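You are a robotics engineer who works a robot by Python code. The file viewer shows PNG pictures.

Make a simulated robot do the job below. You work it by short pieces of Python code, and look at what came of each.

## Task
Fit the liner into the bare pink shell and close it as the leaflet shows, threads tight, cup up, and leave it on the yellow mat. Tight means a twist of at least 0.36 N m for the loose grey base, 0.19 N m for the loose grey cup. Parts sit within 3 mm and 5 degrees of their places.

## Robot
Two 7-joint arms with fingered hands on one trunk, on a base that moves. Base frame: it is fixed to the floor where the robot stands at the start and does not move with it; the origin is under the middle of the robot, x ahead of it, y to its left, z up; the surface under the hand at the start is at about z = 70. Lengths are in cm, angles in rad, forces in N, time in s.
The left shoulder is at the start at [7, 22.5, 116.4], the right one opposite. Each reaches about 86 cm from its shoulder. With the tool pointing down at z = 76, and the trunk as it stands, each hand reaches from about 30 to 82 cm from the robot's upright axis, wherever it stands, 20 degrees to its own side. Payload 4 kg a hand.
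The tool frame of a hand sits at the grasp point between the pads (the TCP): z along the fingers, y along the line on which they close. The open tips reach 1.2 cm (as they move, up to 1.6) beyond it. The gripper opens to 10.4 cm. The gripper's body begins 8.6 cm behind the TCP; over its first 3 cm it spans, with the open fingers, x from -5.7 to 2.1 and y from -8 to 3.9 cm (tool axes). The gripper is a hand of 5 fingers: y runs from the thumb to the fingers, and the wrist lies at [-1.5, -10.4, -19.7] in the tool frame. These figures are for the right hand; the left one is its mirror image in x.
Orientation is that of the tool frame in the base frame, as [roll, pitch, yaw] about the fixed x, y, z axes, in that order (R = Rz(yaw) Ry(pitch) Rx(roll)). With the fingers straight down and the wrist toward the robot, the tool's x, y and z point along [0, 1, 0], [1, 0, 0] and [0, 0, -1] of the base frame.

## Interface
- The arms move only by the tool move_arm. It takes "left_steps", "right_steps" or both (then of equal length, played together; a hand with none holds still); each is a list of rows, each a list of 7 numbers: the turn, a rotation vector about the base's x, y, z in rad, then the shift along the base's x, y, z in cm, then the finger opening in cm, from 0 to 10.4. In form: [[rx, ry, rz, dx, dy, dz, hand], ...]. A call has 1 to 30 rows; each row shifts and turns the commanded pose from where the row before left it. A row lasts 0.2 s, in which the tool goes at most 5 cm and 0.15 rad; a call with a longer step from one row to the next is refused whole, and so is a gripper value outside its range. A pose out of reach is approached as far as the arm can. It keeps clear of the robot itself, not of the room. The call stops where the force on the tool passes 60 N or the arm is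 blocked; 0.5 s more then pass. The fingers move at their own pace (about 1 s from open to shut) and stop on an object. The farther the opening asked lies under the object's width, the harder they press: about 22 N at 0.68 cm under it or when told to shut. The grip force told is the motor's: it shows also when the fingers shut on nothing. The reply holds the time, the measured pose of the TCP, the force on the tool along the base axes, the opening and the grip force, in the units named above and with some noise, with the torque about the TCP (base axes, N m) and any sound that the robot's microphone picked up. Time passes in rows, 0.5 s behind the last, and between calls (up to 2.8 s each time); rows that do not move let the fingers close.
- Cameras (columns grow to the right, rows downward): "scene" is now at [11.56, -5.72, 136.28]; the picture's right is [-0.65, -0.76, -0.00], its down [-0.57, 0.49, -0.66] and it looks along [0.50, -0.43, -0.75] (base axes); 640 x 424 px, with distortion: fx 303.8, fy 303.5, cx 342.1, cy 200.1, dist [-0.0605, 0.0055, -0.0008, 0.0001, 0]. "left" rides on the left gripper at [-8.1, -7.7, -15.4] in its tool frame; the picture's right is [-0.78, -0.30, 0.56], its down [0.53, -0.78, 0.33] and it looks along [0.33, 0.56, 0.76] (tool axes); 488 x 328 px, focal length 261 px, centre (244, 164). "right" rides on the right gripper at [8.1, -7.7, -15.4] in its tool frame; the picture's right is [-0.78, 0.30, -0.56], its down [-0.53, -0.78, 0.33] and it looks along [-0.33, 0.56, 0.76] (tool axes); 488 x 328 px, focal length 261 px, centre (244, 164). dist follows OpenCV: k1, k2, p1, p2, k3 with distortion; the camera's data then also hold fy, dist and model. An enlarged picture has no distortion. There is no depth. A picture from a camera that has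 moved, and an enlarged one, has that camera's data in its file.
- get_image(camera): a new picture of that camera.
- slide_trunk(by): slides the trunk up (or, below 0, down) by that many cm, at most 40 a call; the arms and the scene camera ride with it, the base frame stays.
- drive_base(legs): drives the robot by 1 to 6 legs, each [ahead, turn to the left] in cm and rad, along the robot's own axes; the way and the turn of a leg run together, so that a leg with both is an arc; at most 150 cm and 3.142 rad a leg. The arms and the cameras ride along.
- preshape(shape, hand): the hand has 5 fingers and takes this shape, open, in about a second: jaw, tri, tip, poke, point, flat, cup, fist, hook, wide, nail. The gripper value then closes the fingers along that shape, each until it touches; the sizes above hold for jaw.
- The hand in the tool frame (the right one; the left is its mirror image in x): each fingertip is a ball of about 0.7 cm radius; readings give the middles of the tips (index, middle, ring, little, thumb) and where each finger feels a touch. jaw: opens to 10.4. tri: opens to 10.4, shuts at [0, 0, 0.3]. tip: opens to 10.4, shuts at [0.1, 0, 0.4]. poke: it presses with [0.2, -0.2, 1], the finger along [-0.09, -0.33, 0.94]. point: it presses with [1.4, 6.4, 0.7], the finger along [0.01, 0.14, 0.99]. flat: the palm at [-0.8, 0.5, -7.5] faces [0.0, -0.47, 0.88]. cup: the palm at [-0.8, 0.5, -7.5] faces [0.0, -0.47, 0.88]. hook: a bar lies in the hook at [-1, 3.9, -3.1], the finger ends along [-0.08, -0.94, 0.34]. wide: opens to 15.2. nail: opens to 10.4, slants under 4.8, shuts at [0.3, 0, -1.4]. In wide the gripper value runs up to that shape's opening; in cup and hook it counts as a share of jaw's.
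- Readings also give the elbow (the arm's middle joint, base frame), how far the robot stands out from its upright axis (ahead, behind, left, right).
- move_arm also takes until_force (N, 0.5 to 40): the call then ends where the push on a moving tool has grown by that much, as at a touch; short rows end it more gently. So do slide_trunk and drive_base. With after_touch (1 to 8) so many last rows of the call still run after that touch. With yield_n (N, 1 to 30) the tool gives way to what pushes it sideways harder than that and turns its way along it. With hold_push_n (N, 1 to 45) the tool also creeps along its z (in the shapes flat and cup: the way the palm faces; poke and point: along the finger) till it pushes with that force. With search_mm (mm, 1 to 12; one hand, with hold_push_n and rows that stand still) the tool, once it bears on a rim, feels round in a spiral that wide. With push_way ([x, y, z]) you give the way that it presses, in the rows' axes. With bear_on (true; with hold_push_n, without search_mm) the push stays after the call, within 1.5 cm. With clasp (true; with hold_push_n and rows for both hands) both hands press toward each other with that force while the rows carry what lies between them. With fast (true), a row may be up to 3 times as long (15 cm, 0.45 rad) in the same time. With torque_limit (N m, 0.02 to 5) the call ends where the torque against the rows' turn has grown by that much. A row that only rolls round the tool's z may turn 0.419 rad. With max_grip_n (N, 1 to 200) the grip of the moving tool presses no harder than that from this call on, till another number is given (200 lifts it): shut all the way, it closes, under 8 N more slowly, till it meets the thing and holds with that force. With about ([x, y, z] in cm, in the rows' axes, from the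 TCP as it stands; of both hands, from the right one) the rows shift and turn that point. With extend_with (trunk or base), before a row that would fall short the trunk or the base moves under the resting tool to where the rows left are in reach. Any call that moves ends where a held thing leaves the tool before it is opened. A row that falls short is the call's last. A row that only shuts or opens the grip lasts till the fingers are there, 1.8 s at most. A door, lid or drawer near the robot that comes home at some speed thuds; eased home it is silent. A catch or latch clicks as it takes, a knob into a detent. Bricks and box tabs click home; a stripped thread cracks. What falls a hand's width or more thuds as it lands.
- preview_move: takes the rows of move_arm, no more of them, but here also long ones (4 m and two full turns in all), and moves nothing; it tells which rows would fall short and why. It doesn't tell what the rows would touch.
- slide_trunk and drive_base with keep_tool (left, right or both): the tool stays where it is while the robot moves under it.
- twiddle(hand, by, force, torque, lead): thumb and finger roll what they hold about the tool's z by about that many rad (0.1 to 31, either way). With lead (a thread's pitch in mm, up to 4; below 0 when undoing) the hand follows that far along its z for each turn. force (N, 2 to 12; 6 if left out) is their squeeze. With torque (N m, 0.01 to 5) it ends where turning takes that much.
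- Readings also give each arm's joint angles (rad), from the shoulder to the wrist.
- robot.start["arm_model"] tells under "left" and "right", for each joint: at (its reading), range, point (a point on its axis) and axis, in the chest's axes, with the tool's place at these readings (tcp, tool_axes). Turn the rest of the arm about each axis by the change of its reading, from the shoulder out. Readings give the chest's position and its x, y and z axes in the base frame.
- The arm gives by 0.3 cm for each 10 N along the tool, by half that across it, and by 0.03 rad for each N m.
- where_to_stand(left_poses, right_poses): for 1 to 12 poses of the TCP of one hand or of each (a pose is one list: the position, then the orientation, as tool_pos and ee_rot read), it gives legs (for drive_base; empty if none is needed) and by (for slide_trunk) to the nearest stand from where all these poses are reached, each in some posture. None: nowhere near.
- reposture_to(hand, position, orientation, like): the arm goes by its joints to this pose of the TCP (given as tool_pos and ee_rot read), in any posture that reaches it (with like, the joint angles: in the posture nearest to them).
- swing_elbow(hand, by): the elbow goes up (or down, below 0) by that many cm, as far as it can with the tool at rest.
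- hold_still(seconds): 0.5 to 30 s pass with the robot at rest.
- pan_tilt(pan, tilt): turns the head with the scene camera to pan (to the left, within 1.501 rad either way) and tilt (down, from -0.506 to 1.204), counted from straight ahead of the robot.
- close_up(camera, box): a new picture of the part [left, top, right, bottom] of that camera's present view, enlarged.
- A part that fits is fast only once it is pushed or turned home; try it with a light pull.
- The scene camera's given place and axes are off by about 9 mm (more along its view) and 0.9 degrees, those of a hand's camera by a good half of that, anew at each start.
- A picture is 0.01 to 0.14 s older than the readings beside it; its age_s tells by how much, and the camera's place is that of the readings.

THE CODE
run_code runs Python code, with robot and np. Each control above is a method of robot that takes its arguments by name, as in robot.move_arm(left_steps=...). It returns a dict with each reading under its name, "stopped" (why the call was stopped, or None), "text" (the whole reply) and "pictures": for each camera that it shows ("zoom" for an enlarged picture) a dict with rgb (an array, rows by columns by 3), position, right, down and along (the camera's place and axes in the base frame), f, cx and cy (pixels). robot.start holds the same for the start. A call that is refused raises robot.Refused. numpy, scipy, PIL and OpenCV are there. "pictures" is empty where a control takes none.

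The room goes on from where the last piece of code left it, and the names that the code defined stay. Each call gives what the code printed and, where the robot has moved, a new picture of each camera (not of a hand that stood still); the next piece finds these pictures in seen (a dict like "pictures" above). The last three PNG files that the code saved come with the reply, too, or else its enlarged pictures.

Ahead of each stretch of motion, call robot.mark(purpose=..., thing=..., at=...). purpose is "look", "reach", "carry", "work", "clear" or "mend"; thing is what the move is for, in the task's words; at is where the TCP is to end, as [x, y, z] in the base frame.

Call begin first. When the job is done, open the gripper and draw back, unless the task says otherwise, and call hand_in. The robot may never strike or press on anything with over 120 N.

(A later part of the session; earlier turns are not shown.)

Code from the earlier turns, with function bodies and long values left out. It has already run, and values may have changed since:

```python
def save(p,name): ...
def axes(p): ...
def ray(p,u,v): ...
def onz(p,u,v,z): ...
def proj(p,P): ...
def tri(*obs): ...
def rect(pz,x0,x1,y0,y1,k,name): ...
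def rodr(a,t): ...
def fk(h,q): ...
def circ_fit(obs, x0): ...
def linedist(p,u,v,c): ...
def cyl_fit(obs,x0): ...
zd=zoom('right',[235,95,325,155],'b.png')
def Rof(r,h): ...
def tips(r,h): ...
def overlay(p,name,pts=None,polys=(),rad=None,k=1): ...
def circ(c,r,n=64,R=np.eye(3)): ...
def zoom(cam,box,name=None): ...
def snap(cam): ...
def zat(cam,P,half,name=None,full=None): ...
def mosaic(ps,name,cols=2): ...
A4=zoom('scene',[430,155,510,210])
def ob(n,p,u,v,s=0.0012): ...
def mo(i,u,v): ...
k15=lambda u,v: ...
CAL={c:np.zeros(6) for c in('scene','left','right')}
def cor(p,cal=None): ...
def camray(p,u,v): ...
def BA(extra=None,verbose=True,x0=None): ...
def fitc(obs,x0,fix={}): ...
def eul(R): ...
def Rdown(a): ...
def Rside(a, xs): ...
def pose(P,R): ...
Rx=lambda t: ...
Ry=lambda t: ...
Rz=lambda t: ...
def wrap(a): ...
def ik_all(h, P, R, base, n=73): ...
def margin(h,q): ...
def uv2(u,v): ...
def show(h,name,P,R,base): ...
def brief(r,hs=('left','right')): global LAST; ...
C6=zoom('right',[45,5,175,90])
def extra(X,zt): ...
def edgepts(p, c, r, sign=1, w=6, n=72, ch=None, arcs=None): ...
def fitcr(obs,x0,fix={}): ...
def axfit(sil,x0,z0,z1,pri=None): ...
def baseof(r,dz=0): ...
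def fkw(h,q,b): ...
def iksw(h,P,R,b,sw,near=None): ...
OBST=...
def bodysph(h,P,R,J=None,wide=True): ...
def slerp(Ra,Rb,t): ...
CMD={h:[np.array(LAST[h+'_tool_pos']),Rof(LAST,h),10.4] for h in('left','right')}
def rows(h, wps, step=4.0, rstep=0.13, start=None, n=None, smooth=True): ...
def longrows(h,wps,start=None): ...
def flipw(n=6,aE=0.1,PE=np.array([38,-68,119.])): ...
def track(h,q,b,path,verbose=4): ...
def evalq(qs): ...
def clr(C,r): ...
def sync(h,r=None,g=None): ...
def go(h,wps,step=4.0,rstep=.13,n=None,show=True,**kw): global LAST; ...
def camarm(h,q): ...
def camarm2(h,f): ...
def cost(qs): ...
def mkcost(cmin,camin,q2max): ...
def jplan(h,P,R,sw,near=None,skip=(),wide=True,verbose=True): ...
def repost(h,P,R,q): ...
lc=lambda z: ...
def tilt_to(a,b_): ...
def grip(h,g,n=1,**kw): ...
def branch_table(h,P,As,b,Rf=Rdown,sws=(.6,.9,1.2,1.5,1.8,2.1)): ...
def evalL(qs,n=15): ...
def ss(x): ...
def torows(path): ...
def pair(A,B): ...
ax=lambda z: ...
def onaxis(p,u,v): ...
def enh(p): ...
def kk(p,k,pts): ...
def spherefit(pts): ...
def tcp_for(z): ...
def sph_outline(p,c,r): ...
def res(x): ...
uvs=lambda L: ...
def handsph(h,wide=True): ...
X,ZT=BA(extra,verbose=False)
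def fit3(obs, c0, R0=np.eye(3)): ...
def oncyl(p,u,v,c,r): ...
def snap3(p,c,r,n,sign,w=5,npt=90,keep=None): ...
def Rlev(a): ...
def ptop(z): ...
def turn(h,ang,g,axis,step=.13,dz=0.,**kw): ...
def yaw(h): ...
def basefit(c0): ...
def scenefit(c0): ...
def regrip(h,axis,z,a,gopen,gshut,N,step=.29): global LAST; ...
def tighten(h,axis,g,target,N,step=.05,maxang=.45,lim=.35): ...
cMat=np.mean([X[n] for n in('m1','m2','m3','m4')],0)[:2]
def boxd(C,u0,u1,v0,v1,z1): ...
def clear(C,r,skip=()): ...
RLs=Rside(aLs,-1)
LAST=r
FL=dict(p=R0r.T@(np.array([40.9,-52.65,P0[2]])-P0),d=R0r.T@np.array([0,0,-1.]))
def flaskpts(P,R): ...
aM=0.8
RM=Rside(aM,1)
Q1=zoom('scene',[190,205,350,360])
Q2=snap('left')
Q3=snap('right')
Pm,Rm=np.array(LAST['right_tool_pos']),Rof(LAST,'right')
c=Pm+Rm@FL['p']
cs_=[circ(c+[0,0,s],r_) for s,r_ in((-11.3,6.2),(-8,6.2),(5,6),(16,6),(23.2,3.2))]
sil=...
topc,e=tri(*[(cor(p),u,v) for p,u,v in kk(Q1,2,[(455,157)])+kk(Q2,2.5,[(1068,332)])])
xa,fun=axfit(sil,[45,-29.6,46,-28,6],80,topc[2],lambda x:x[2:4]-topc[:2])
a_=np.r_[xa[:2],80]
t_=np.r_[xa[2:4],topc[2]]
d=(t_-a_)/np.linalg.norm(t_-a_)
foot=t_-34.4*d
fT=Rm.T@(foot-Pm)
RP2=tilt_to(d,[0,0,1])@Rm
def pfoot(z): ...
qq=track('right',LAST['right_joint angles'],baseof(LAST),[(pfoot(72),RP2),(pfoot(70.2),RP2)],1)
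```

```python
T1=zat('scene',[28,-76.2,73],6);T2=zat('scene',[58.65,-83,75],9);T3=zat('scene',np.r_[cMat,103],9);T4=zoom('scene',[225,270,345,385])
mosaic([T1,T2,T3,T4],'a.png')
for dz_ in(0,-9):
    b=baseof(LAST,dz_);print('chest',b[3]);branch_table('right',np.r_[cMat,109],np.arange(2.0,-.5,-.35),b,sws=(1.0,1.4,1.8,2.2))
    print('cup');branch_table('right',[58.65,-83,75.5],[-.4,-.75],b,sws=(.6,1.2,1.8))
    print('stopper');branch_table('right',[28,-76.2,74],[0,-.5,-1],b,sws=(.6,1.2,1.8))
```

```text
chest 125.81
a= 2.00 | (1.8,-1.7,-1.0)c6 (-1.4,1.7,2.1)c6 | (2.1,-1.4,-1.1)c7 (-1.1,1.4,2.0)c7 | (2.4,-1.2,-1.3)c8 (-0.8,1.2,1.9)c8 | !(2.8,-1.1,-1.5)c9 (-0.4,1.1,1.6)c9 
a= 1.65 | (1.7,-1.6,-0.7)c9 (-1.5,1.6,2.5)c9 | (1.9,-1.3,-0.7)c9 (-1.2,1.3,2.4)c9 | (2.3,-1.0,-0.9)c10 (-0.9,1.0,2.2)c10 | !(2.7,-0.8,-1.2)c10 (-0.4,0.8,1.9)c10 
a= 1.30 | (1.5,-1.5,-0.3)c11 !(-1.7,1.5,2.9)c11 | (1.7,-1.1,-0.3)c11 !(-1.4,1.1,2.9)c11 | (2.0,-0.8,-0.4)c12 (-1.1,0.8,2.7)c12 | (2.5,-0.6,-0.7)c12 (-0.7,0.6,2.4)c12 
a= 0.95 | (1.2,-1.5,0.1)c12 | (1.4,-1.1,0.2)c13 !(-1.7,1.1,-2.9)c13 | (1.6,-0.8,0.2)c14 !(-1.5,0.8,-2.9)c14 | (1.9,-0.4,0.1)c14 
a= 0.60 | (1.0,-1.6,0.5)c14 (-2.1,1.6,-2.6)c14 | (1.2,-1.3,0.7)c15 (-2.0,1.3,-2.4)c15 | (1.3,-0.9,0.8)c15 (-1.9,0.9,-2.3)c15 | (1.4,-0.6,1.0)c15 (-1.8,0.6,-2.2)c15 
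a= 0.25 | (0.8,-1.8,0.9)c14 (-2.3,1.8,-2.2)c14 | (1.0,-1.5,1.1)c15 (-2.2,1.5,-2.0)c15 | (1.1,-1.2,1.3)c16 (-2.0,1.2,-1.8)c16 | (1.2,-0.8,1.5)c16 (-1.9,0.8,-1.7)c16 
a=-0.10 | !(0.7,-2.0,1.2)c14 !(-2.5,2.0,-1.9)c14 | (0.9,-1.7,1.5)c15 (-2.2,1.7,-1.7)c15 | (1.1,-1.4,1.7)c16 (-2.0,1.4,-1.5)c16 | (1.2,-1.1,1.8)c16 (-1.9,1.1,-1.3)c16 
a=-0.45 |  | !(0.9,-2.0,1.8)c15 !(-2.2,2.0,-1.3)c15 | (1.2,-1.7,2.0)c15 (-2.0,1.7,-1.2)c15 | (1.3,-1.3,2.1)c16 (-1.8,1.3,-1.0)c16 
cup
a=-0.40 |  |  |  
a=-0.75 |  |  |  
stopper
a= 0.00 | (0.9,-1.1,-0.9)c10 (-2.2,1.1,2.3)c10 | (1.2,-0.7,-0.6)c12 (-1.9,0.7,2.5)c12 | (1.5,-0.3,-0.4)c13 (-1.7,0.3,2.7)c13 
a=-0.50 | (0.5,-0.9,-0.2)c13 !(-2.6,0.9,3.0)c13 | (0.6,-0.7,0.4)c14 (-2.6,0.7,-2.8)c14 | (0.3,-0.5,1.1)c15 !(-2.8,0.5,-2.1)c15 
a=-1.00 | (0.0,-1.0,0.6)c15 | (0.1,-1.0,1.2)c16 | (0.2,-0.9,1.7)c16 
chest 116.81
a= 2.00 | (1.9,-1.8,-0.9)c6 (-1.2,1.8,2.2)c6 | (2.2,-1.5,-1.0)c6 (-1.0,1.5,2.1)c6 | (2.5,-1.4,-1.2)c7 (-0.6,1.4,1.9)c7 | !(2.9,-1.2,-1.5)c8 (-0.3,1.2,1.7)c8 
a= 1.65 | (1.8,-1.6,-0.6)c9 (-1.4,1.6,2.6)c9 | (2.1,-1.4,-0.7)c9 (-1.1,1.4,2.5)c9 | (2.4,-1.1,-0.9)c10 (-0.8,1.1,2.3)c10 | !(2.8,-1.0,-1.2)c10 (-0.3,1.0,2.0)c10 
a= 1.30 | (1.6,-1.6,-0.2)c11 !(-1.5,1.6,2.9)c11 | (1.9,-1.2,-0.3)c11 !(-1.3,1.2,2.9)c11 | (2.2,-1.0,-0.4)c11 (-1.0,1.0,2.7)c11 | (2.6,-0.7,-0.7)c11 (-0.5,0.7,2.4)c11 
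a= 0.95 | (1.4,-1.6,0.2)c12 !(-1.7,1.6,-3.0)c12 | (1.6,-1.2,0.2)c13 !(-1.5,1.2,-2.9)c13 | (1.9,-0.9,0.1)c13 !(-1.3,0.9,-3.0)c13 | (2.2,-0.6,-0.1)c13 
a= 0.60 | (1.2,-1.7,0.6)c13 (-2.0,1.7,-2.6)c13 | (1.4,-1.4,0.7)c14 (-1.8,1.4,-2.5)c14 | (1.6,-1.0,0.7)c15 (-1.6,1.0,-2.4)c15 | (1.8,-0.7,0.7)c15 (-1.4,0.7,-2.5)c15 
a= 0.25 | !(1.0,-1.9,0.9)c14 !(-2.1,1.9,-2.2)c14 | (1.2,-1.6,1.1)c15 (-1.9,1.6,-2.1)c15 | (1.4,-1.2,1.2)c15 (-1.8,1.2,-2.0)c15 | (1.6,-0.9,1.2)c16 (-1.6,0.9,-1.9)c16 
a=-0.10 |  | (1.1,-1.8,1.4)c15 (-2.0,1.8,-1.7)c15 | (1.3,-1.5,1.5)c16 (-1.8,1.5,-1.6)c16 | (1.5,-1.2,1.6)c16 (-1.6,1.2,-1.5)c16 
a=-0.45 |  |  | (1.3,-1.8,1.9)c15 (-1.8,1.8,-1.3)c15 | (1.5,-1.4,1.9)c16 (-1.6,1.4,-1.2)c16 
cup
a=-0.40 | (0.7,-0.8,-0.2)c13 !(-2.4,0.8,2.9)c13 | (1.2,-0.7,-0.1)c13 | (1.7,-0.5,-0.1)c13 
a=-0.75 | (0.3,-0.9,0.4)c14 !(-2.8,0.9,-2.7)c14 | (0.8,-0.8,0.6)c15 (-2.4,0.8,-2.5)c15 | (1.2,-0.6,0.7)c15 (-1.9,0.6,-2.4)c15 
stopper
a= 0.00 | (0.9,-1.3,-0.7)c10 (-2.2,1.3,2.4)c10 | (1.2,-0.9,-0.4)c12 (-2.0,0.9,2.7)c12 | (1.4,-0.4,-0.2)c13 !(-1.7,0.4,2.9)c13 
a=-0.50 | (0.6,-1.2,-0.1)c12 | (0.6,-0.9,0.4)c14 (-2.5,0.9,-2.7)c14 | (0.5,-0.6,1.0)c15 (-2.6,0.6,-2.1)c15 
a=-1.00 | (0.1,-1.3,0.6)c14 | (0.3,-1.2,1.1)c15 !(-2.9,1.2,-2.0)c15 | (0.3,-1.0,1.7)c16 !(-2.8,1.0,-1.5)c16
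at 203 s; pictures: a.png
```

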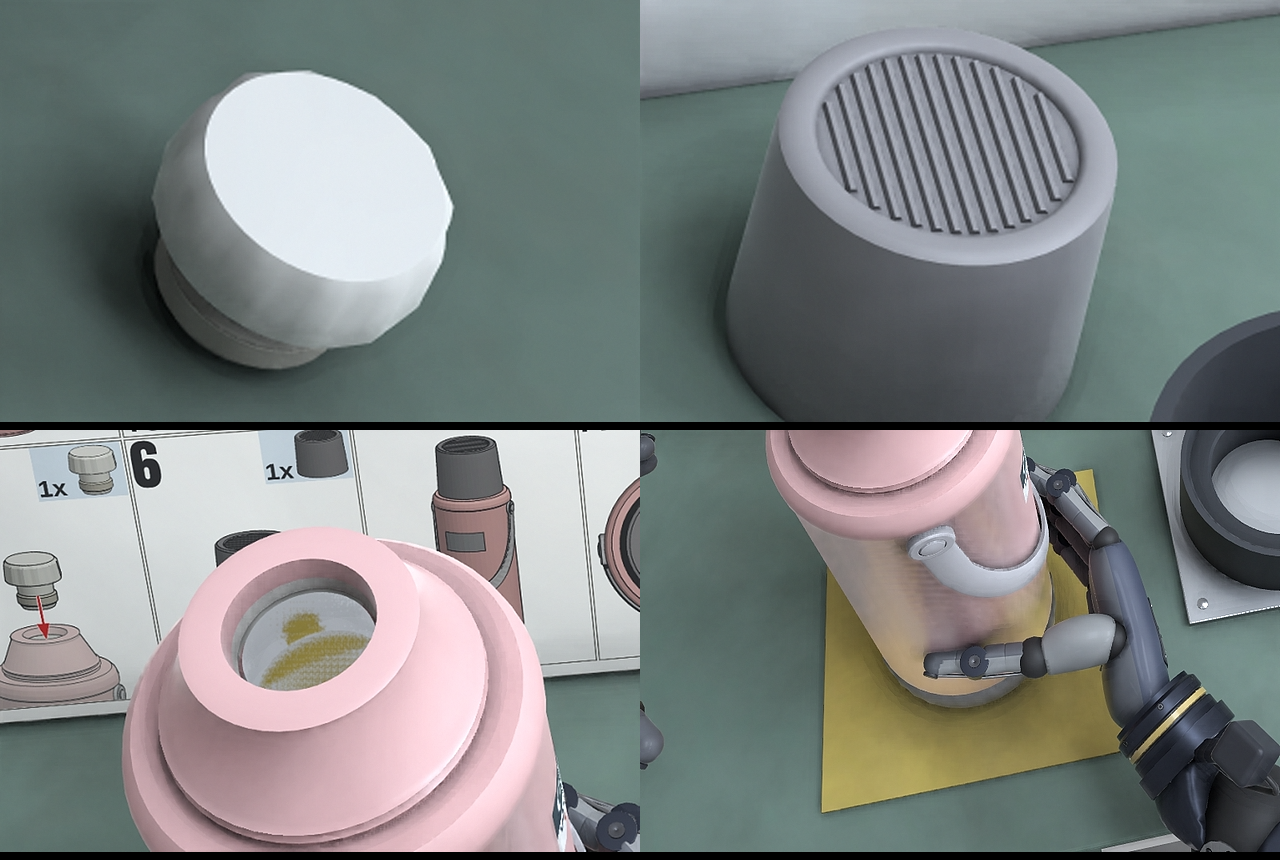

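```python
xs,e=fitcr([(T1,[(207,155),(230,90),(290,72),(370,92),(430,145),(446,205),(425,262),(360,281),(280,258),(225,205)]),(A4,[mo(3,*a) for a in[(1051,670),(1070,645),(1105,640),(1150,655),(1179,690),(1165,718),(1125,727),(1075,708)]]),(C6,[mo(1,*a) for a in[(682,160),(697,135),(730,130),(775,148),(807,190),(795,215),(765,222),(715,205)]])],[28,-76.2,75.2,2.1]);print('stopper top',xs,e)
print('head',[fitcr([(T1,[(153,200),(170,265),(230,317),(300,343),(365,345),(415,305)])],[*xs[:2],z,2.4],{2:z}) for z in(72.6,73,73.4)])
print('plug',fitcr([(T1,[(155,265),(175,320),(220,358),(270,368),(315,355)])],[*xs[:2],70.5,1.8],{2:70.5}))
xc,e=fitcr([(T2,[mo(1,*a) for a in[(816,125),(845,72),(920,50),(1010,70),(1070,120),(1081,165),(1050,215),(975,237),(880,218),(830,175)]]),(zd,[(231,110),(240,80),(268,72),(320,100),(350,145),(245,170),(275,200)])],[58.65,-83,78.4,3.5]);print('cup top',xc,e)
print('cup outer top',fitcr([(T2,[mo(1,*a) for a in[(779,120),(800,190),(870,242),(970,265),(1070,238),(1117,165)]])],[*xc[:2],78.2,4.5],{2:78.2}),'foot',fitcr([(T2,[mo(1,*a) for a in[(727,320),(740,370),(780,415),(1075,380),(1055,415)]])],[*xc[:2],70.1,4.9],{2:70.1}))
top_o=[mo(2,*a) for a in[(178,650),(215,575),(290,532),(370,537),(417,590),(405,660),(340,718),(270,731),(205,705)]];top_i=[mo(2,*a) for a in[(221,640),(250,585),(315,559),(365,580),(377,620),(345,670),(280,690),(235,673)]]
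for z in(104.4,104.7,105):print(fitcr([(T3,top_o)],[*cMat,z,3],{2:z}),fitcr([(T3,top_i)],[*cMat,z,2],{2:z}))
print('foot',fitcr([(T4,[mo(3,*a) for a in[(885,670),(915,698),(955,708),(1000,697),(1030,672)]])],[*cMat,71,6.15],{2:71.0,3:6.15}))
b=baseof(LAST);sync('right');P,R,_=CMD['right'];OBST['flask']=(*cMat,6.6,70,105)
zh=np.array([np.cos(aM),np.sin(aM),0]);Pr1=P-8*zh+[0,0,1.5];Pr2=np.array([34,-48,93.]);Rr2=Rside(.35,1)
wr=[(Pr1,RM,15.2),(Pr1+[-2,-5,5],Rside(.65,1),14),(Pr2,Rr2,12)]
rwR,pathR=rows('right',wr,step=3,start=(P,R,15.2));qR=track('right',LAST['right_joint angles'],b,pathR,3);print([clear(*bodysph('right',*fkw('right',q,b))) for q in qR])
aSt=-0.45;RSt=Rdown(aSt);Pst=np.r_[xs[:2],90]
for sw in(.8,1.1,1.4):
    s_=iksw('right',Pst,RSt,b,sw,np.array([.3,.8,-.8,1.8,.6,-.8,.2]));F=[fkw('right',qR[-1]+(s_[0]-qR[-1])*t,b) for t in np.linspace(0,1,9)]
    print(sw,s_[0],[clear(*bodysph('right',*f,wide=False)) for f in F]);print(np.array([f[0] for f in F]))
```

```text
stopper top [ 27.95 -76.36  75.19   2.25] 0.025
head [(array([ 28.06, -76.7 ,  72.6 ,   2.64]), 0.023), (array([ 27.99, -76.43,  73.  ,   2.63]), 0.023), (array([ 27.93, -76.15,  73.4 ,   2.61]), 0.023)]
plug (array([ 27.96, -76.28,  70.5 ,   1.77]), 0.007)
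cup top [ 59.01 -83.2   78.03   3.65] 0.035
cup outer top (array([ 58.9 , -83.  ,  78.2 ,   4.62]), 0.019) foot (array([ 58.92, -83.23,  70.1 ,   5.12]), 0.02)
(array([ 44.88, -29.66, 104.4 ,   3.17]), 0.011) (array([ 44.97, -29.66, 104.4 ,   2.07]), 0.011)
(array([ 44.67, -29.64, 104.7 ,   3.15]), 0.011) (array([ 44.76, -29.64, 104.7 ,   2.05]), 0.011)
(array([ 44.47, -29.62, 105.  ,   3.13]), 0.011) (array([ 44.55, -29.61, 105.  ,   2.04]), 0.011)
foot (array([ 45.46, -29.6 ,  71.  ,   6.15]), 0.023)
0 [ 0.09  0.33 -1.15  1.3   0.96  0.82  1.02] err 0.0 E [  2.19 -52.61  94.24]
3 [-0.08  0.61 -1.01  1.68  1.12  0.64  0.83] err 0.0 E [ -5.49 -58.52  97.79]
6 [-0.31  0.7  -0.79  1.94  1.34  0.68  0.57] err 0.0 E [-11.49 -58.89 100.44]
8 [-0.45  0.69 -0.66  2.09  1.49  0.79  0.38] err 0.0 E [-14.61 -57.63 101.59]
[(0.6, 'flask'), (2.2, 'flask'), (2.2, 'sholder'), (2.0, 'sholder'), (3.7, 'sholder'), (5.6, 'sholder'), (7.5, 'sholder'), (9.2, 'sholder'), (10.7, 'flask')]
0.8 [-0.22  0.66  0.37  2.01  0.71 -1.28  0.06] [(10.4, 'flask'), (9.4, 'flask'), (9.8, 'flask'), (11.9, 'flask'), (11.4, 'sholder'), (10.2, 'sholder'), (9.7, 'lholder'), (7.3, 'lholder'), (7.9, 'lholder')]
[[ 34.   -48.    93.  ]
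 [ 36.75 -47.82  94.13]
 [ 38.59 -48.46  94.11]
 [ 39.61 -50.38  93.16]
 [ 39.77 -53.8   91.69]
 [ 38.89 -58.67  90.24]
 [ 36.7  -64.55  89.3 ]
 [ 33.05 -70.73  89.2 ]
 [ 27.95 -76.36  90.01]]
1.1 [-0.33  0.9   0.27  2.01  0.78 -1.1   0.27] [(10.4, 'flask'), (10.1, 'flask'), (10.9, 'flask'), (12.2, 'sholder'), (10.4, 'sholder'), (9.4, 'sholder'), (9.0, 'lholder'), (6.5, 'lholder'), (7.9, 'lholder')]
[[ 34.   -48.    93.  ]
 [ 35.93 -48.05  93.5 ]
 [ 37.1  -48.74  93.01]
 [ 37.57 -50.51  91.76]
 [ 37.36 -53.63  90.15]
 [ 36.39 -58.13  88.72]
 [ 34.56 -63.77  87.98]
 [ 31.77 -70.07  88.35]
 [ 27.95 -76.36  90.01]]
1.4 [-0.44  1.15  0.19  2.01  0.82 -0.9   0.49] [(10.4, 'flask'), (10.9, 'flask'), (12.2, 'flask'), (11.8, 'sholder'), (10.1, 'sholder'), (9.7, 'sholder'), (8.6, 'lholder'), (6.3, 'lholder'), (7.9, 'lholder')]
[[ 34.   -48.    93.  ]
 [ 35.12 -48.37  92.98]
 [ 35.61 -49.25  92.12]
 [ 35.54 -51.04  90.64]
 [ 34.95 -54.03  88.97]
 [ 33.87 -58.3   87.59]
 [ 32.34 -63.71  87.04]
 [ 30.36 -69.9   87.76]
 [ 27.95 -76.36  90.01]]
at 203 s; pictures: none, as the robot has not moved
```

```python
wr=[(Pr1,RM,15.2),(Pr1+[-2,-5,5],Rside(.65,1),13),(Pr2,Rr2,10)]
rwR,pathR=rows('right',wr,step=2.6,start=(P,R,15.2));nR=len(rwR)
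sync('left');nearL=np.r_[45.3,-29.6,82.5]-3.2*RLs[:,2]
rwL,pathL=rows('left',[(nearL+[1,4,2.5],RLs,15.2),(nearL,RLs,15.2)],n=nR-3);pathL=[pathL[0]]*3+pathL;rwL=torows(pathL)
qR=track('right',LAST['right_joint angles'],b,pathR,0);qL=track('left',LAST['left_joint angles'],b,pathL,0)
cl=[(clear(*bodysph('left',*fkw('left',q,b))),pair(bodysph('left',*fkw('left',q,b)),bodysph('right',*fkw('right',q2,b)))) for q,q2 in zip(qL,qR)];print(cl,qL[-1])
pv=robot.preview_move(left_steps=rwL,right_steps=rwR)['text'];print(pv)
if 'every row' in pv and min(c[1] for c in cl)>3 and min(c[0][0] for c in cl)>1:
    robot.mark(purpose='clear',thing='pink flask',at=[float(a) for a in Pr2])
    r=robot.move_arm(right_steps=[[0,0,0,0,0,0,g] for g in(11.8,15.2)]);LAST=r
    r=brief(robot.move_arm(left_steps=rwL,right_steps=rwR));CMD['left']=list(pathL[-1]);CMD['right']=list(pathR[-1])
```

```text
[((3.3, 'ltable'), 13.9), ((3.3, 'ltable'), 15.1), ((3.3, 'ltable'), 16.6), ((3.3, 'ltable'), 18.1), ((3.5, 'ltable'), 17.6), ((4.1, 'ltable'), 17.1), ((5.1, 'ltable'), 17.0), ((4.4, 'flask'), 17.2), ((3.3, 'flask'), 17.6), ((2.4, 'flask'), 18.4), ((1.5, 'flask'), 19.2)] [-0.28  0.29 -0.2   1.5   2.34 -0.69 -0.65]
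every row is in reach
left fingertips at the last pose, as now bent (base frame): [[54.5, -26.9, 83.0], [54.5, -27.1, 81.3], [54.6, -26.7, 79.6], [54.5, -24.5, 77.8], [38.2, -23.1, 82.4]]
right fingertips at the last pose, as now bent (base frame): [[36.1, -53.9, 93.1], [36.3, -53.8, 91.5], [36.1, -53.8, 89.8], [34.2, -54.0, 88.2], [32.0, -42.3, 92.7]]
  > left joints allow a turn about the tool's z of: [1.571, -3.665]
  > right joints allow a turn about the tool's z of: [1.222, -4.014]
  > stops so far: 1
left pos [46.19, -26.56, 82.49] rot [1.107, 1.569, -0.691] F [-0.3, -0.3, 0.0] T [0.0, 0.0, 0.0] w 15.2 g 0.1
   q [-0.272, 0.291, -0.199, 1.501, 2.34, -0.688, -0.648] E [16.82, 9.92, 94.63] {'left_shape': 'wide', 'left_fingertips': [[-0.6, 8.34, -1.52], [1.11, 8.31, -1.38], [2.8, 8.19, -1.75], [4.68, 7.79, -3.87], [0.0, -8.33, -1.49]], "left joints allow a turn about the tool's z of": [1.571, -3.665]}
right pos [33.96, -47.96, 92.64] rot [-2.898, -1.568, 0.109] F [0.4, 0.5, 1.2] T [-0.02, -0.01, 0.02] w 9.67 g 0.1
   q [-0.452, 0.691, -0.66, 2.082, 1.491, 0.791, 0.382] E [-14.73, -57.51, 101.35] {'right_shape': 'wide', 'right_fingertips': [[0.56, 5.56, 0.39], [-1.09, 5.7, 0.47], [-2.72, 5.85, 0.04], [-4.26, 5.6, -1.88], [0.01, -5.3, 0.35]], "right joints allow a turn about the tool's z of": [1.222, -4.014]}
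t 208.3 base [4.56, -19.15, -0.386] chest [4.43, -19.26, 125.67]
at 208 s; pictures: scene, right, left
```

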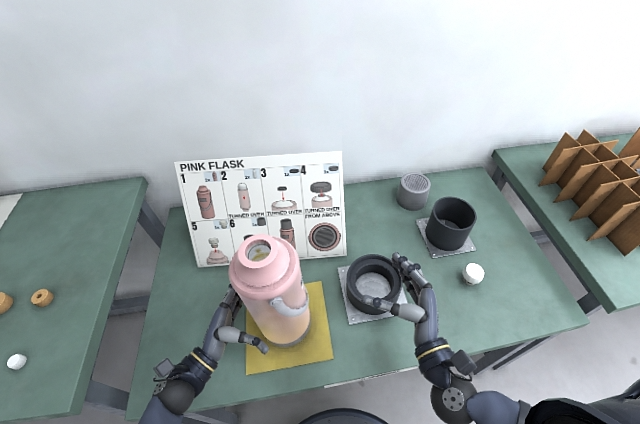

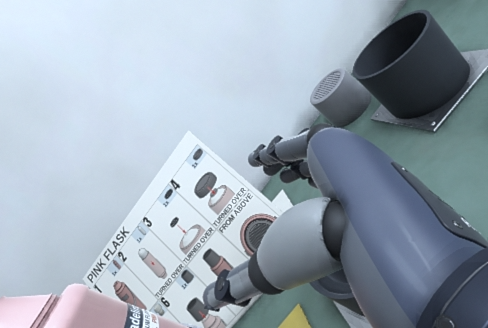

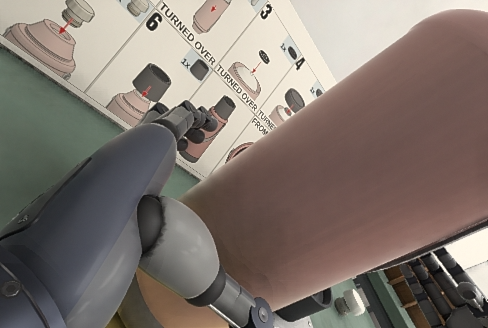

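```python
stC=np.array([27.97,-76.38]);aSt=-0.75;RSt=Rdown(aSt);Pst=np.r_[stC+[-1.5,.5],91]
q,cl,ca=jplan('right',Pst,RSt,1.2,np.array([.0,.9,0,2,.6,-1,.5]),wide=False)
b2=baseof(LAST,-9);qk=track('left',LAST['left_joint angles'],b2,[(CMD['left'][0],RLs)],1);print(clear(*bodysph('left',*fkw('left',qk[-1],b2)),skip=('flask',)))
gSt=np.r_[stC,74.3]+.25*RSt[:,0];print([clear(*bodysph('right',gSt+[0,0,dz_],RSt,wide=4.6),skip=('stopper',)) for dz_ in(6,3,0)])
if cl>4.5 and ca>10.4:
    robot.mark(purpose='reach',thing='white stopper',at=[float(a) for a in gSt])
    repost('right',Pst,RSt,q)
    r=brief(robot.slide_trunk(by=-9,keep_tool='left'));sync('right');sync('left')
```

```text
q [-0.41  1.01  0.24  2.13  0.58 -1.17  0.78] sw 1.22
   [ 34.02 -47.78  92.62] [ 0.94  0.34 -0.  ] E [-14.55 -57.47 101.41] (10.3, 'flask') 12.3
   [ 35.28 -47.27  93.52] [ 0.87  0.48 -0.05] E [-14.43 -58.53 101.99] (9.9, 'flask') 12.6
   [ 35.98 -47.05  93.55] [ 0.8   0.59 -0.14] E [-14.3  -59.56 102.62] (10.1, 'flask') 13.0
   [ 36.21 -47.46  92.8 ] [ 0.71  0.66 -0.26] E [-14.16 -60.57 103.29] (11.1, 'flask') 13.3
   [ 36.03 -48.78  91.48] [ 0.61  0.67 -0.42] E [-14.02 -61.56 104.01] (12.4, 'sholder') 13.7
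   [ 35.47 -51.18  89.92] [ 0.52  0.64 -0.57] E [-13.87 -62.52 104.77] (11.3, 'sholder') 14.0
   [ 34.55 -54.71  88.51] [ 0.42  0.56 -0.72] E [-13.71 -63.44 105.56] (9.9, 'sholder') 14.3
   [ 33.24 -59.27  87.64] [ 0.32  0.44 -0.84] E [-13.56 -64.34 106.39] (10.1, 'sholder') 14.5
   [ 31.48 -64.57  87.64] [ 0.21  0.29 -0.93] E [-13.39 -65.19 107.26] (8.3, 'lholder') 14.7
   [ 29.24 -70.26  88.73] [ 0.11  0.14 -0.98] E [-13.23 -66.01 108.16] (7.5, 'lholder') 14.8
   [ 26.47 -75.88  91.01] [ 0. -0. -1.] E [-13.07 -66.79 109.09] (9.6, 'lholder') 14.8
0 [-0.33  0.47 -0.26  1.86  2.28 -0.43 -0.41] err 0.0 E [17.8  15.3  87.99]
(6.0, 'table')
[(3.5, 'lholder'), (2.8, 'lholder'), (2.7, 'lholder')]
  > stops so far: 1
right pos [26.48, -75.95, 91.08] rot [3.14, 0.001, 0.82] F [-0.7, -1.1, -0.3] T [0.0, 0.01, 0.01] w 9.74 g 0.1
   q [-0.398, 0.983, 0.239, 2.124, 0.569, -1.183, 0.757] E [-13.08, -66.54, 108.64] {'right_shape': 'wide', 'right_fingertips': [[0.56, 5.18, 0.58], [-1.09, 5.7, 0.47], [-2.72, 5.85, 0.04], [-4.26, 5.6, -1.88], [0.01, -5.83, 0.18]]}
t 211.5 base [4.56, -19.15, -0.386] chest [4.37, -19.35, 125.78]
  > stops so far: 1
left pos [46.25, -26.5, 82.55] rot [2.26, 1.569, 0.462] F [-0.2, -0.1, 0.0] T [0.02, -0.01, 0.03] w 15.2 g 0.1
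   q [-0.326, 0.466, -0.257, 1.845, 2.293, -0.445, -0.417] E [17.8, 15.06, 88.31] {'left_shape': 'wide', 'left_fingertips': [[-0.6, 8.34, -1.52], [1.11, 8.31, -1.38], [2.8, 8.19, -1.75], [4.68, 7.79, -3.87], [0.0, -8.33, -1.49]]}
right pos [26.42, -76.0, 81.99] rot [3.141, 0.001, 0.823] F [-0.2, 0.1, -0.4] T [-0.03, 0.0, -0.01] w 9.74 g 0.0
   q [-0.398, 0.983, 0.236, 2.124, 0.567, -1.18, 0.757] E [-13.23, -66.72, 99.9] {'right_shape': 'wide', 'right_fingertips': [[0.56, 5.18, 0.58], [-1.09, 5.7, 0.47], [-2.72, 5.85, 0.04], [-4.26, 5.6, -1.88], [0.01, -5.83, 0.18]]}
t 213.6 base [4.56, -19.15, -0.386] chest [4.35, -19.22, 117.07]
at 214 s; pictures: scene, right
```

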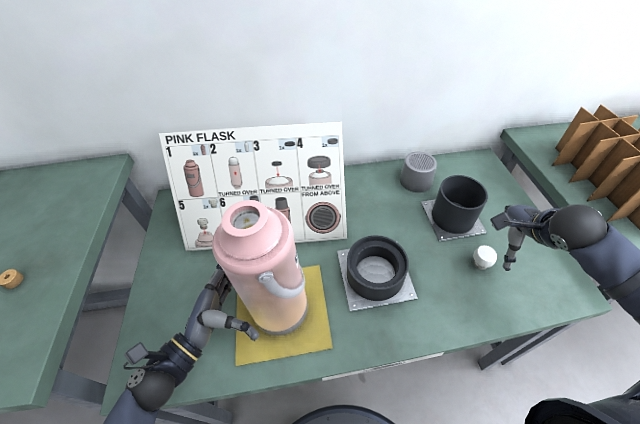

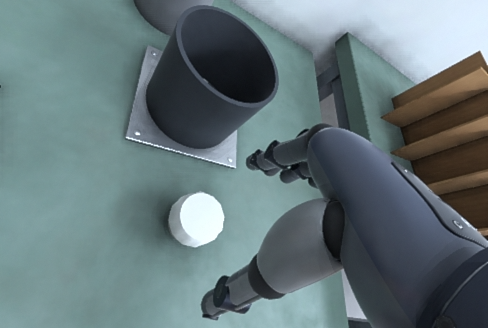

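```python
U1=zoom('right',[115,110,250,200]);U2=zoom('right',[150,180,250,255]);U3=zoom('scene',[410,165,520,275]);U4=zat('scene',np.r_[cMat,103],9)
mosaic([U1,U2,U3,U4],'a.png')
print([proj(cor(U1),X[n]) for n in('lNL','lNR')],proj(cor(U2),[*stC,75.19])+[640,0],[proj(cor(U3),X[n])+[0,430] for n in('lNL','lNR','lFL')])
```

```text
[array([[81.55, 88.92]]), array([[416.84, 184.36]])] [[901.14 163.94]] [array([[225.98, 703.93]]), array([[383.12, 678.13]]), array([[163.85, 576.96]])]
at 214 s; pictures: a.png
```

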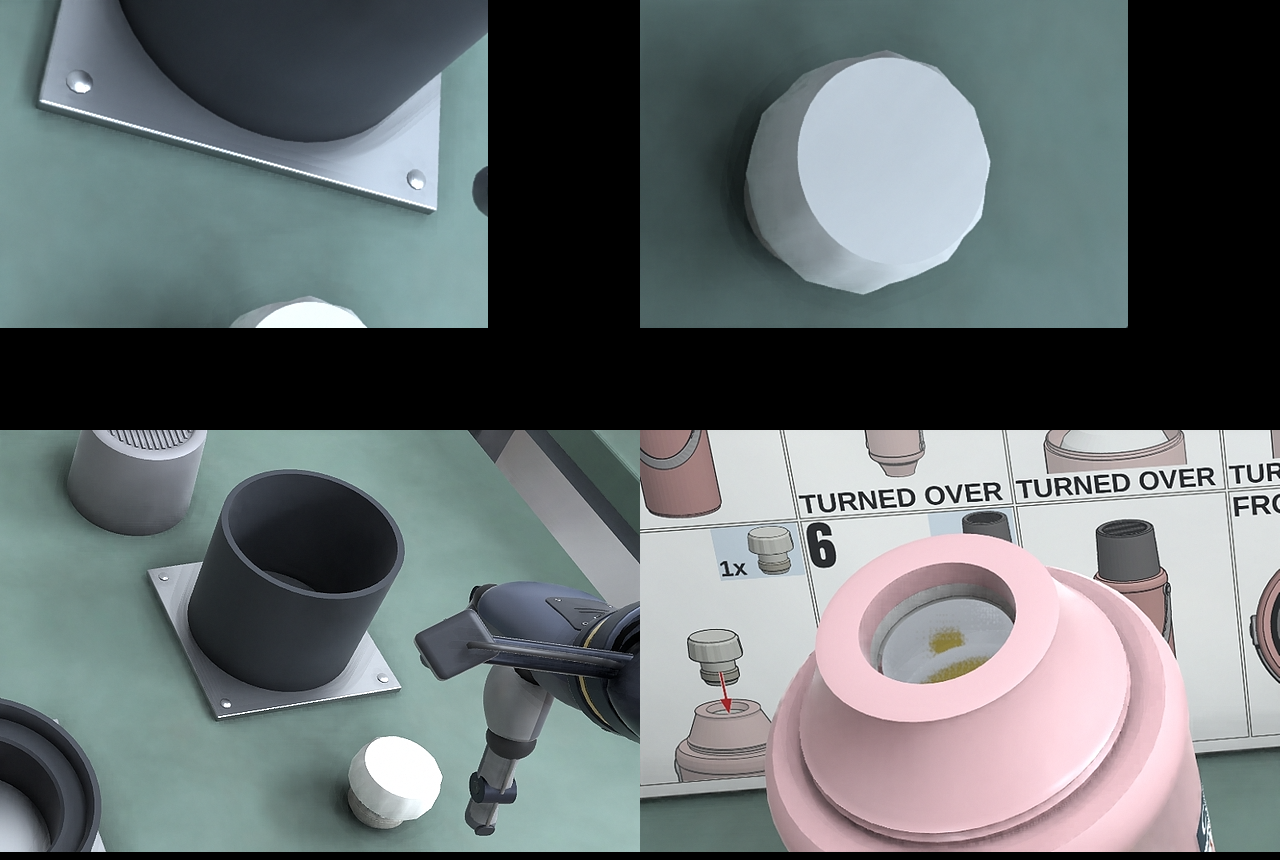

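```python
ob('lNL',U1,80,82,s=.0015);ob('lNR',U1,416,179,s=.0015);ob('stop',U2,*mo(1,893,160),s=.002);ob('lNL',U3,*mo(2,226,704));ob('lNR',U3,*mo(2,383,679));ob('lFL',U3,*mo(2,164,577));ob('stop',T1,327,176);ob('stop',U3,*mo(2,403,766),s=.002)
X,ZT=BA(extra,verbose=False);print(ZT,CAL,X['stop'],onz(cor(U2),253,160,X['stop'][2]));stC=X['stop'][:2].copy()
gSt=np.r_[stC,74.5]+.25*RSt[:,0]
go('right',[(gSt+[0,0,3],RSt,7.2)],step=1.8,show=False)
go('right',[(gSt,RSt,6.8)],step=1.0,until_force=3)
r=robot.move_arm(right_steps=[[0,0,0,0,0,0,4.0]]*3,max_grip_n=22);CMD['right'][2]=4.0;brief(r,('right',))
U5=zat('right',np.r_[stC,74],5,'a.png')
```

```text
70.06959558141455 {'scene': array([ 0.5 , -0.33, -0.25,  0.  ,  0.  , -0.  ]), 'left': array([ 0.15, -0.28, -0.61, -0.  , -0.  ,  0.  ]), 'right': array([-0.04, -0.11, -0.36,  0.01, -0.01,  0.01])} [ 27.96 -76.26  75.21] [ 27.95 -76.23  75.21]
  > right joints allow a turn about the tool's z of: [3.84, -3.665]
  > stops so far: 1
right pos [28.22, -75.97, 74.54] rot [3.141, 0.001, 0.823] F [-0.9, 0.0, -0.6] T [0.02, 0.01, -0.01] w 7.02 g 0.1
   q [-0.281, 0.871, 0.028, 1.944, 0.415, -1.047, 0.742] E [-10.93, -64.53, 96.24] {'right_shape': 'wide', 'right_fingertips': [[0.59, 4.11, 0.38], [-1.08, 4.13, 0.36], [-2.75, 4.18, 0.04], [-4.32, 4.39, -1.33], [0.01, -4.21, 0.27]], "right joints allow a turn about the tool's z of": [3.84, -3.665]}
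t 216.2 base [4.56, -19.15, -0.386] chest [4.35, -19.22, 117.07]
  > right joints allow a turn about the tool's z of: [3.84, -3.665]
  > stops so far: 1
right pos [28.22, -75.96, 74.55] rot [3.141, 0.001, 0.823] F [0.3, 0.3, -0.5] T [-0.01, -0.02, 0.01] w 4.07 g 4.7
   q [-0.283, 0.871, 0.028, 1.944, 0.415, -1.047, 0.742] E [-10.93, -64.53, 96.24] {'right_mean force': [0.23, -0.16, 0.02], 'right_shape': 'wide', 'right_fingertips': [[0.58, 2.61, 0.37], [-1.09, 2.76, 0.37], [-2.69, 2.11, -0.07], [-4.16, 2.34, -1.23], [-0.04, -3.08, 0.33]], 'right_touch': [[0.43, 2.23, 0.47], [-0.93, 2.3, 0.47], None, None, [0.01, -2.47, 0.41]], "right joints allow a turn about the tool's z of": [3.84, -3.665]}
t 217.9 base [4.56, -19.15, -0.386] chest [4.35, -19.21, 117.07]
at 218 s; pictures: scene, right, a.png
```

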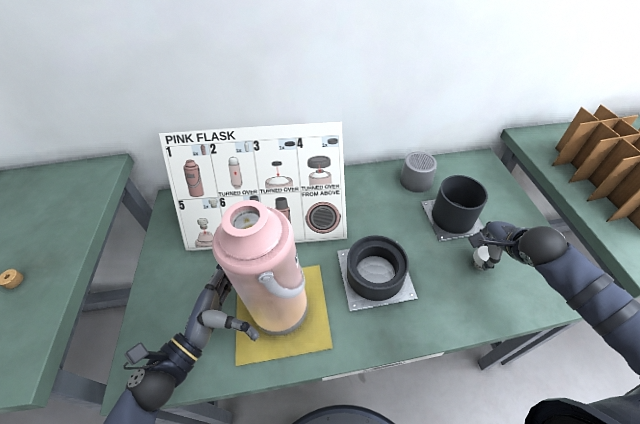

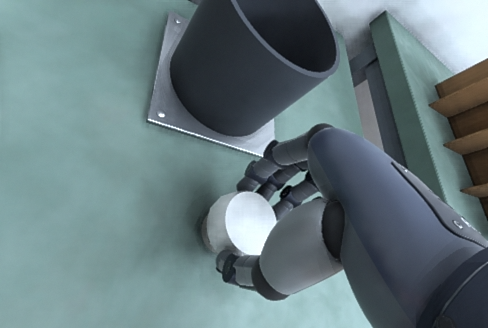

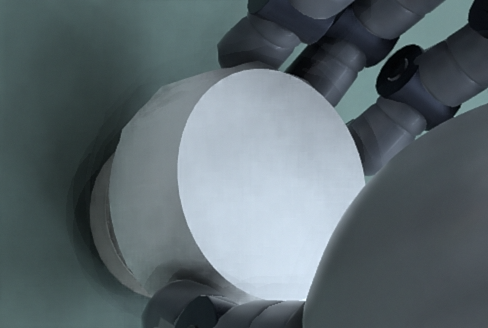

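```python
def mouthfit(q,c0,z=104.7):
    x=np.r_[c0[:2],z,3.15]
    y=np.r_[c0[:2],z,2.05]
    for w_ in(12,6,3):
        y,e=fitcr([(q,snap3(q,y[:3],y[3],[0,0,1],0,w_))],y,{2:z})
    return y,e
to=[mo(3,*a) for a in[(815,655),(850,580),(925,538),(1010,541),(1057,590),(1045,655),(985,706),(910,722),(842,702)]];ti=[mo(3,*a) for a in[(858,635),(885,588),(955,562),(1005,580),(1017,615),(985,662),(920,684),(875,670)]]
print(fitcr([(U4,to)],[*cMat,104.7,3],{2:104.7}),fitcr([(U4,ti)],[*cMat,104.7,2],{2:104.7}))
V1=snap('left');V2=zoom('scene',[205,240,335,345]);V3=snap('right')
x,e=fitcr([(U4,to)],[*cMat,104.7,3],{2:104.7});cF=x[:2]
cs_=[circ(np.r_[cF,z],r_) for z,r_ in((70.3,6.15),(73.7,6.1),(84,6),(92,6))]
overlay(cor(V1),'a.png',None,cs_[2:],k=2);overlay(cor(V2),'b.png',None,cs_,k=2)
```

```text
(array([ 44.55, -29.64, 104.7 ,   3.18]), 0.01) (array([ 44.63, -29.66, 104.7 ,   2.06]), 0.013)
at 218 s; pictures: a.png, b.png
```

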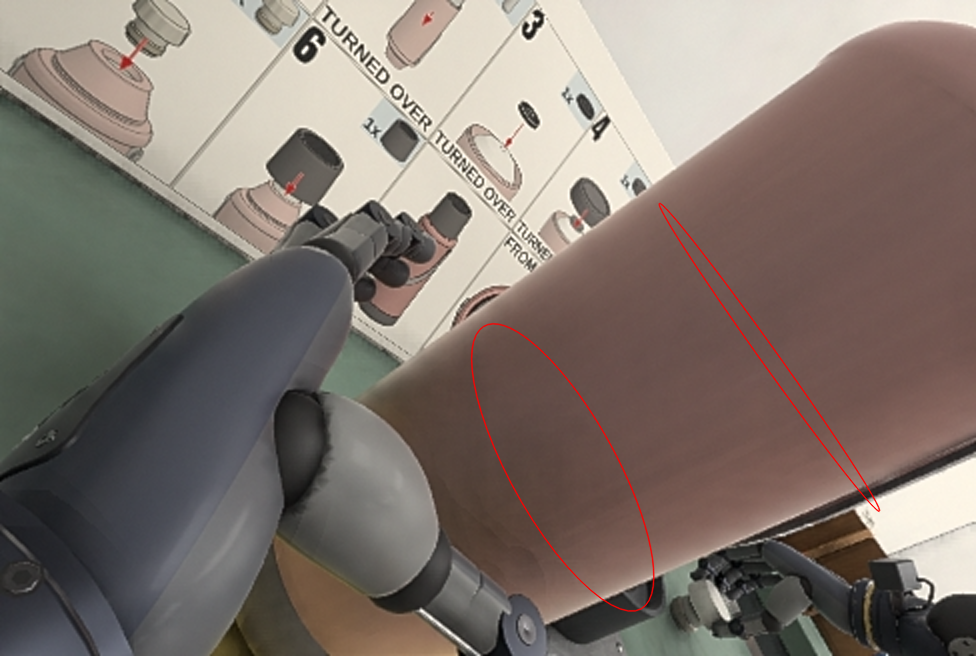

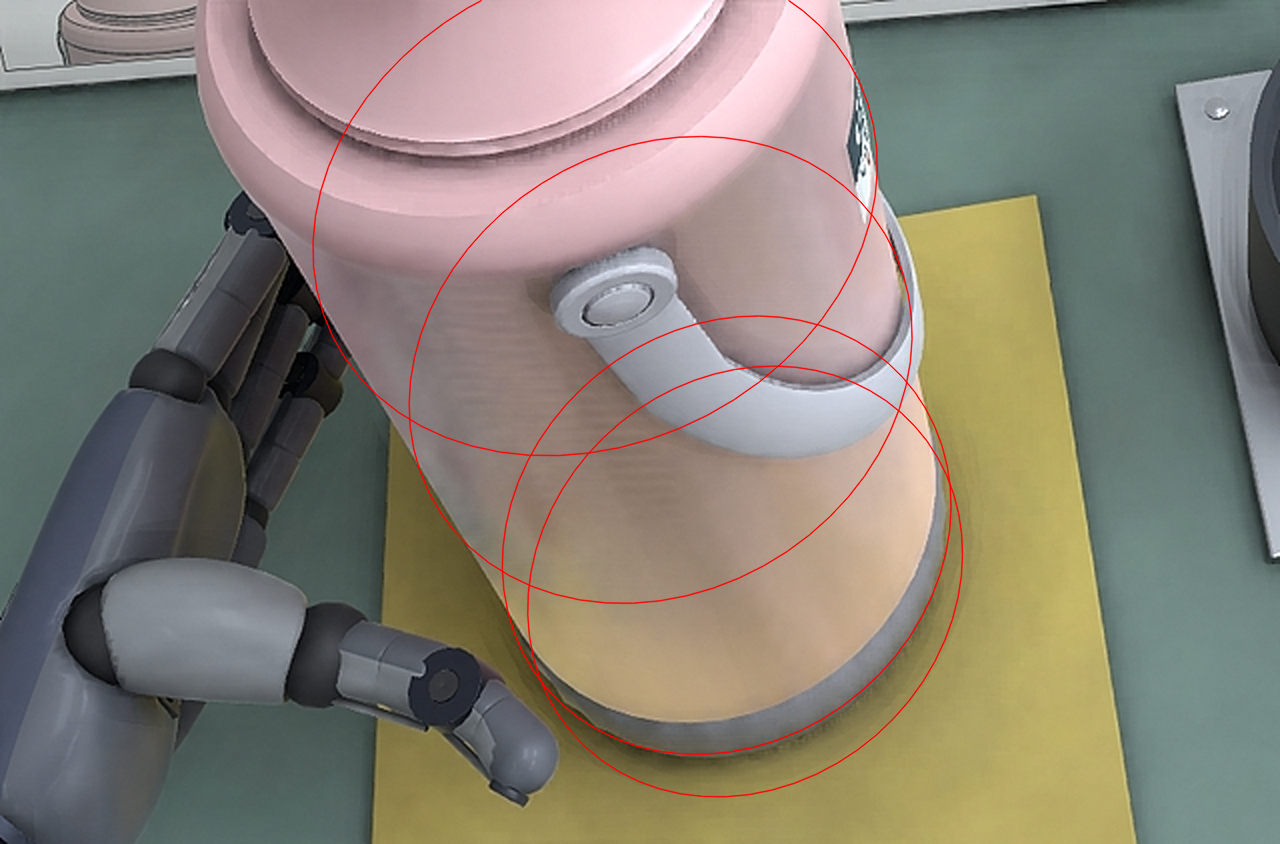

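```python
sil=kk(V1,2,[(400,368),(560,257),(740,130),(560,612),(700,562),(780,523)])+kk(V2,2,[(300,272),(400,440),(490,580),(850,60),(890,245),(925,410)])
xf,fun=cyl_fit([(cor(p),u,v) for p,u,v in sil],[45.4,-29.5,6]);print(xf,fun);cF=xf[:2]
print('base top edge',fitcr([(V2,uvs(kk(V2,2,[(560,685),(620,712),(700,722),(790,700),(870,640),(925,545)])))],[*cF,73.7,6.0],{2:73.72,3:6.0}))
for z in(103.4,103.7,104):print(fitcr([(U4,to)],[*cMat,z,3],{2:z}))
print(fitcr([(U4,to),(T3,top_o)],[*cMat,104,3]))
```

```text
[ 45.19 -29.68   5.95] [ 0.05 -0.05 -0.07 -0.18  0.11 -0.02  0.03  0.08 -0.    0.    0.03  0.03]
base top edge (array([ 45.3 , -29.69,  73.72,   6.  ]), 0.018)
(array([ 45.69, -29.76, 103.4 ,   3.3 ]), 0.01)
(array([ 45.42, -29.73, 103.7 ,   3.28]), 0.01)
(array([ 45.16, -29.7 , 104.  ,   3.25]), 0.01)
(array([ 45.23, -29.71, 103.91,   3.24]), 0.02)
at 218 s; pictures: none, as the robot has not moved
```

```python
cF=np.array([45.23,-29.7]);zF=103.9;OBST['flask']=(*cF,6.3,70,103.9);OBST.pop('stopper',None)
ST=np.array([-.24,-.05,4.45]);aI=0.65;RIs=Rdown(aI);b=baseof(LAST);sync('right',g=2.8);sync('left');P=CMD['right'][0]
hovS=np.r_[cF,zF+1.3]-RIs@ST
wr=[(P+[0,0,3],RSt,2.8),(P+[1,4,14],slerp(RSt,RIs,.15),2.8),(np.array([37,-50,107]),slerp(RSt,RIs,.65),2.8),(hovS+[-1,-5,2],RIs,2.8),(hovS,RIs,2.8)]
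rwR,pathR=rows('right',wr,step=3.6);rwR=[[0,0,0,0,0,0,2.8]]+rwR;pathR=[pathR[0]]+pathR;nR=len(rwR)
qR=track('right',LAST['right_joint angles'],b,pathR,4);print([(clear(*bodysph('right',*fkw('right',q,b),wide=3.2))[0],clear(np.array([p_[0]+p_[1]@ST]),np.array([2.]))[0]) for q,p_ in zip(qR,pathR)],camarm2('right',fkw('right',qR[-1],b)))
gF=np.r_[cF,82.5]-.15*RLs[:,2]
rwL,pathL=rows('left',[(gF,RLs,14)],n=6);pathL+=[(gF,RLs,g) for g in(13.2,12.6,12,11.4,10.8)];pathL+=[(gF,RLs,10.0)]*(nR+1-len(pathL));rwL=torows(pathL)
pv=robot.preview_move(left_steps=rwL,right_steps=rwR)['text'];print(nR,pv)
```

```text
0 [-0.28  0.87  0.03  1.94  0.42 -1.04  0.74] err 0.0 E [-10.99 -64.55  96.16]
4 [-0.3   1.04  0.18  2.17  0.66 -1.21  0.7 ] err 0.0 E [-11.39 -68.04 100.9 ]
8 [ 0.08  1.21 -0.01  2.37  0.96 -1.36  0.67] err 0.0 E [ -6.73 -72.38 105.75]
12 [ 0.81  0.91 -0.39  2.39  1.17 -1.74  0.61] err 0.0 E [  7.65 -72.56 104.07]
16 [ 1.16  0.51 -0.63  2.22  1.25 -1.85  0.55] err 0.0 E [ 21.99 -67.13 106.83]
20 [ 1.27  0.18 -0.83  2.    1.16 -1.76  0.48] err 0.0 E [ 29.9  -58.69 108.55]
[(2.7, -1.9), (2.7, -1.9), (2.9, 1.6), (4.8, 5.0), (6.0, 7.6), (8.3, 8.3), (10.4, 9.8), (12.8, 11.9), (15.5, 13.8), (18.5, 14.8), (20.8, 16.4), (19.3, 18.4), (16.5, 18.0), (14.1, 15.1), (11.1, 12.0), (8.2, 8.6), (5.9, 5.3), (5.3, 2.2), (5.9, 0.6), (5.5, 0.4), (4.4, -0.7)] 13.032005952254499
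20 every row is in reach
left fingertips at the last pose, as now bent (base frame): [[53.6, -30.0, 83.1], [53.6, -30.2, 81.4], [53.6, -29.8, 79.7], [53.7, -27.5, 77.9], [37.3, -26.2, 82.5]]
right fingertips at the last pose, as now bent (base frame): [[46.8, -27.5, 109.2], [48.0, -28.7, 109.2], [48.4, -30.4, 109.6], [49.4, -31.5, 110.8], [42.6, -31.4, 109.3]]
at 218 s; pictures: scene
```

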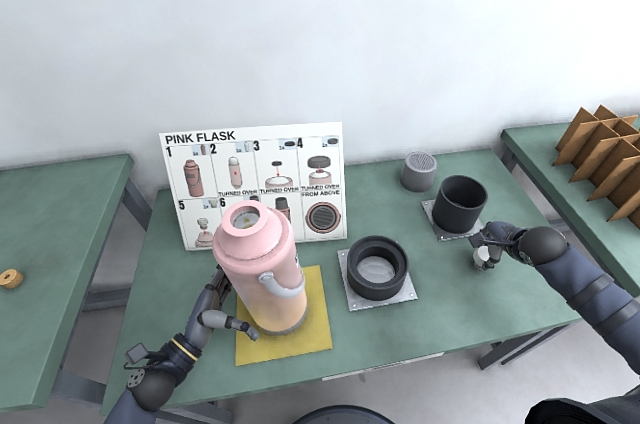

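```python
wr=[(P+[0,0,3],RSt,2.8),(P+[2,3,15],slerp(RSt,RIs,.15),2.8),(np.array([43,-52,107]),slerp(RSt,RIs,.65),2.8),(hovS+[0,-5,2],RIs,2.8),(hovS,RIs,2.8)]
rwR,pathR=rows('right',wr,step=3.6);rwR=[[0,0,0,0,0,0,2.8]]+rwR;pathR=[pathR[0]]+pathR;nR=len(rwR)
pathL=pathL[:12]+[(gF,RLs,10.0)]*(nR+1-12);rwL=torows(pathL)
qR=track('right',LAST['right_joint angles'],b,pathR,0);cl=min(clear(*bodysph('right',*fkw('right',q,b),wide=3.2))[0] for q in qR);print(cl,np.array(qR).max(0),np.array(qR).min(0))
if cl>2.4:
    robot.mark(purpose='carry',thing='white stopper',at=[float(a) for a in hovS-[0,0,4.2]])
    r=brief(robot.move_arm(left_steps=rwL,right_steps=rwR,max_grip_n=18));CMD['left']=list(pathL[-1]);CMD['right']=list(pathR[-1])
    Pm,Rm=np.array(LAST['right_tool_pos']),Rof(LAST,'right');sb=Pm+Rm@ST
    W1=zat('scene',np.r_[cF,105.5],8);W2=zat('right',np.r_[cF,105.5],7.5)
    cs_=[circ(np.r_[cF,zF],3.24),circ(np.r_[cF,zF],2.1),circ(sb+[0,0,.4],1.77),circ(sb+[0,0,5.1],2.25),circ(sb+[0,0,2.9],2.55)]
    overlay(cor(W1),'a.png',None,cs_,k=2);overlay(cor(W2),'b.png',None,cs_,k=2.5)
```

```text
2.7 [ 1.25  1.17  0.17  2.27  1.22 -1.04  0.75] [-0.28  0.15 -0.8   1.94  0.42 -1.83  0.39]
  > left joints allow a turn about the tool's z of: [2.793, -3.491]
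  > right joints allow a turn about the tool's z of: [2.618, -3.142]
  > stops so far: 1
left pos [45.15, -29.4, 82.4] rot [0.933, 1.563, -0.863] F [0.1, 2.2, -0.3] T [-0.09, -0.14, 0.0] w 11.27 g 17.5
   q [-0.293, 0.431, -0.328, 1.864, 2.238, -0.372, -0.401] E [18.33, 13.57, 86.97] {'left_shape': 'wide', 'left_fingertips': [[-0.68, 6.14, 0.13], [1.15, 6.21, 0.32], [2.65, 6.18, -0.17], [4.34, 5.81, -2.08], [-0.01, -6.64, -0.21]], 'left_touch': [[-0.65, 4.95, -2.31], [1.09, 5.66, 0.18], [2.64, 5.76, -0.03], None, [-0.12, -6.09, -0.18]], "left joints allow a turn about the tool's z of": [2.793, -3.491]}
right pos [45.14, -29.44, 109.67] rot [-3.137, -0.001, 2.217] F [-0.4, -0.7, -0.4] T [0.0, -0.02, 0.03] w 3.9 g 12.6
   q [1.361, 0.225, -0.913, 1.988, 1.239, -1.672, 0.531] E [29.75, -60.31, 110.9] {'right_shape': 'wide', 'right_fingertips': [[0.58, 2.48, 0.47], [-1.05, 2.76, 0.4], [-2.71, 1.92, 0.01], [-4.19, 2.12, -1.19], [-0.04, -3.08, 0.33]], 'right_touch': [[0.52, 2.1, 0.39], [-0.87, 2.31, 0.45], None, None, [-0.02, -2.58, 0.41]], "right joints allow a turn about the tool's z of": [2.618, -3.142]}
t 222.6 base [4.56, -19.15, -0.386] chest [4.44, -19.22, 116.47]
at 223 s; pictures: scene, right, left, a.png, b.png
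```

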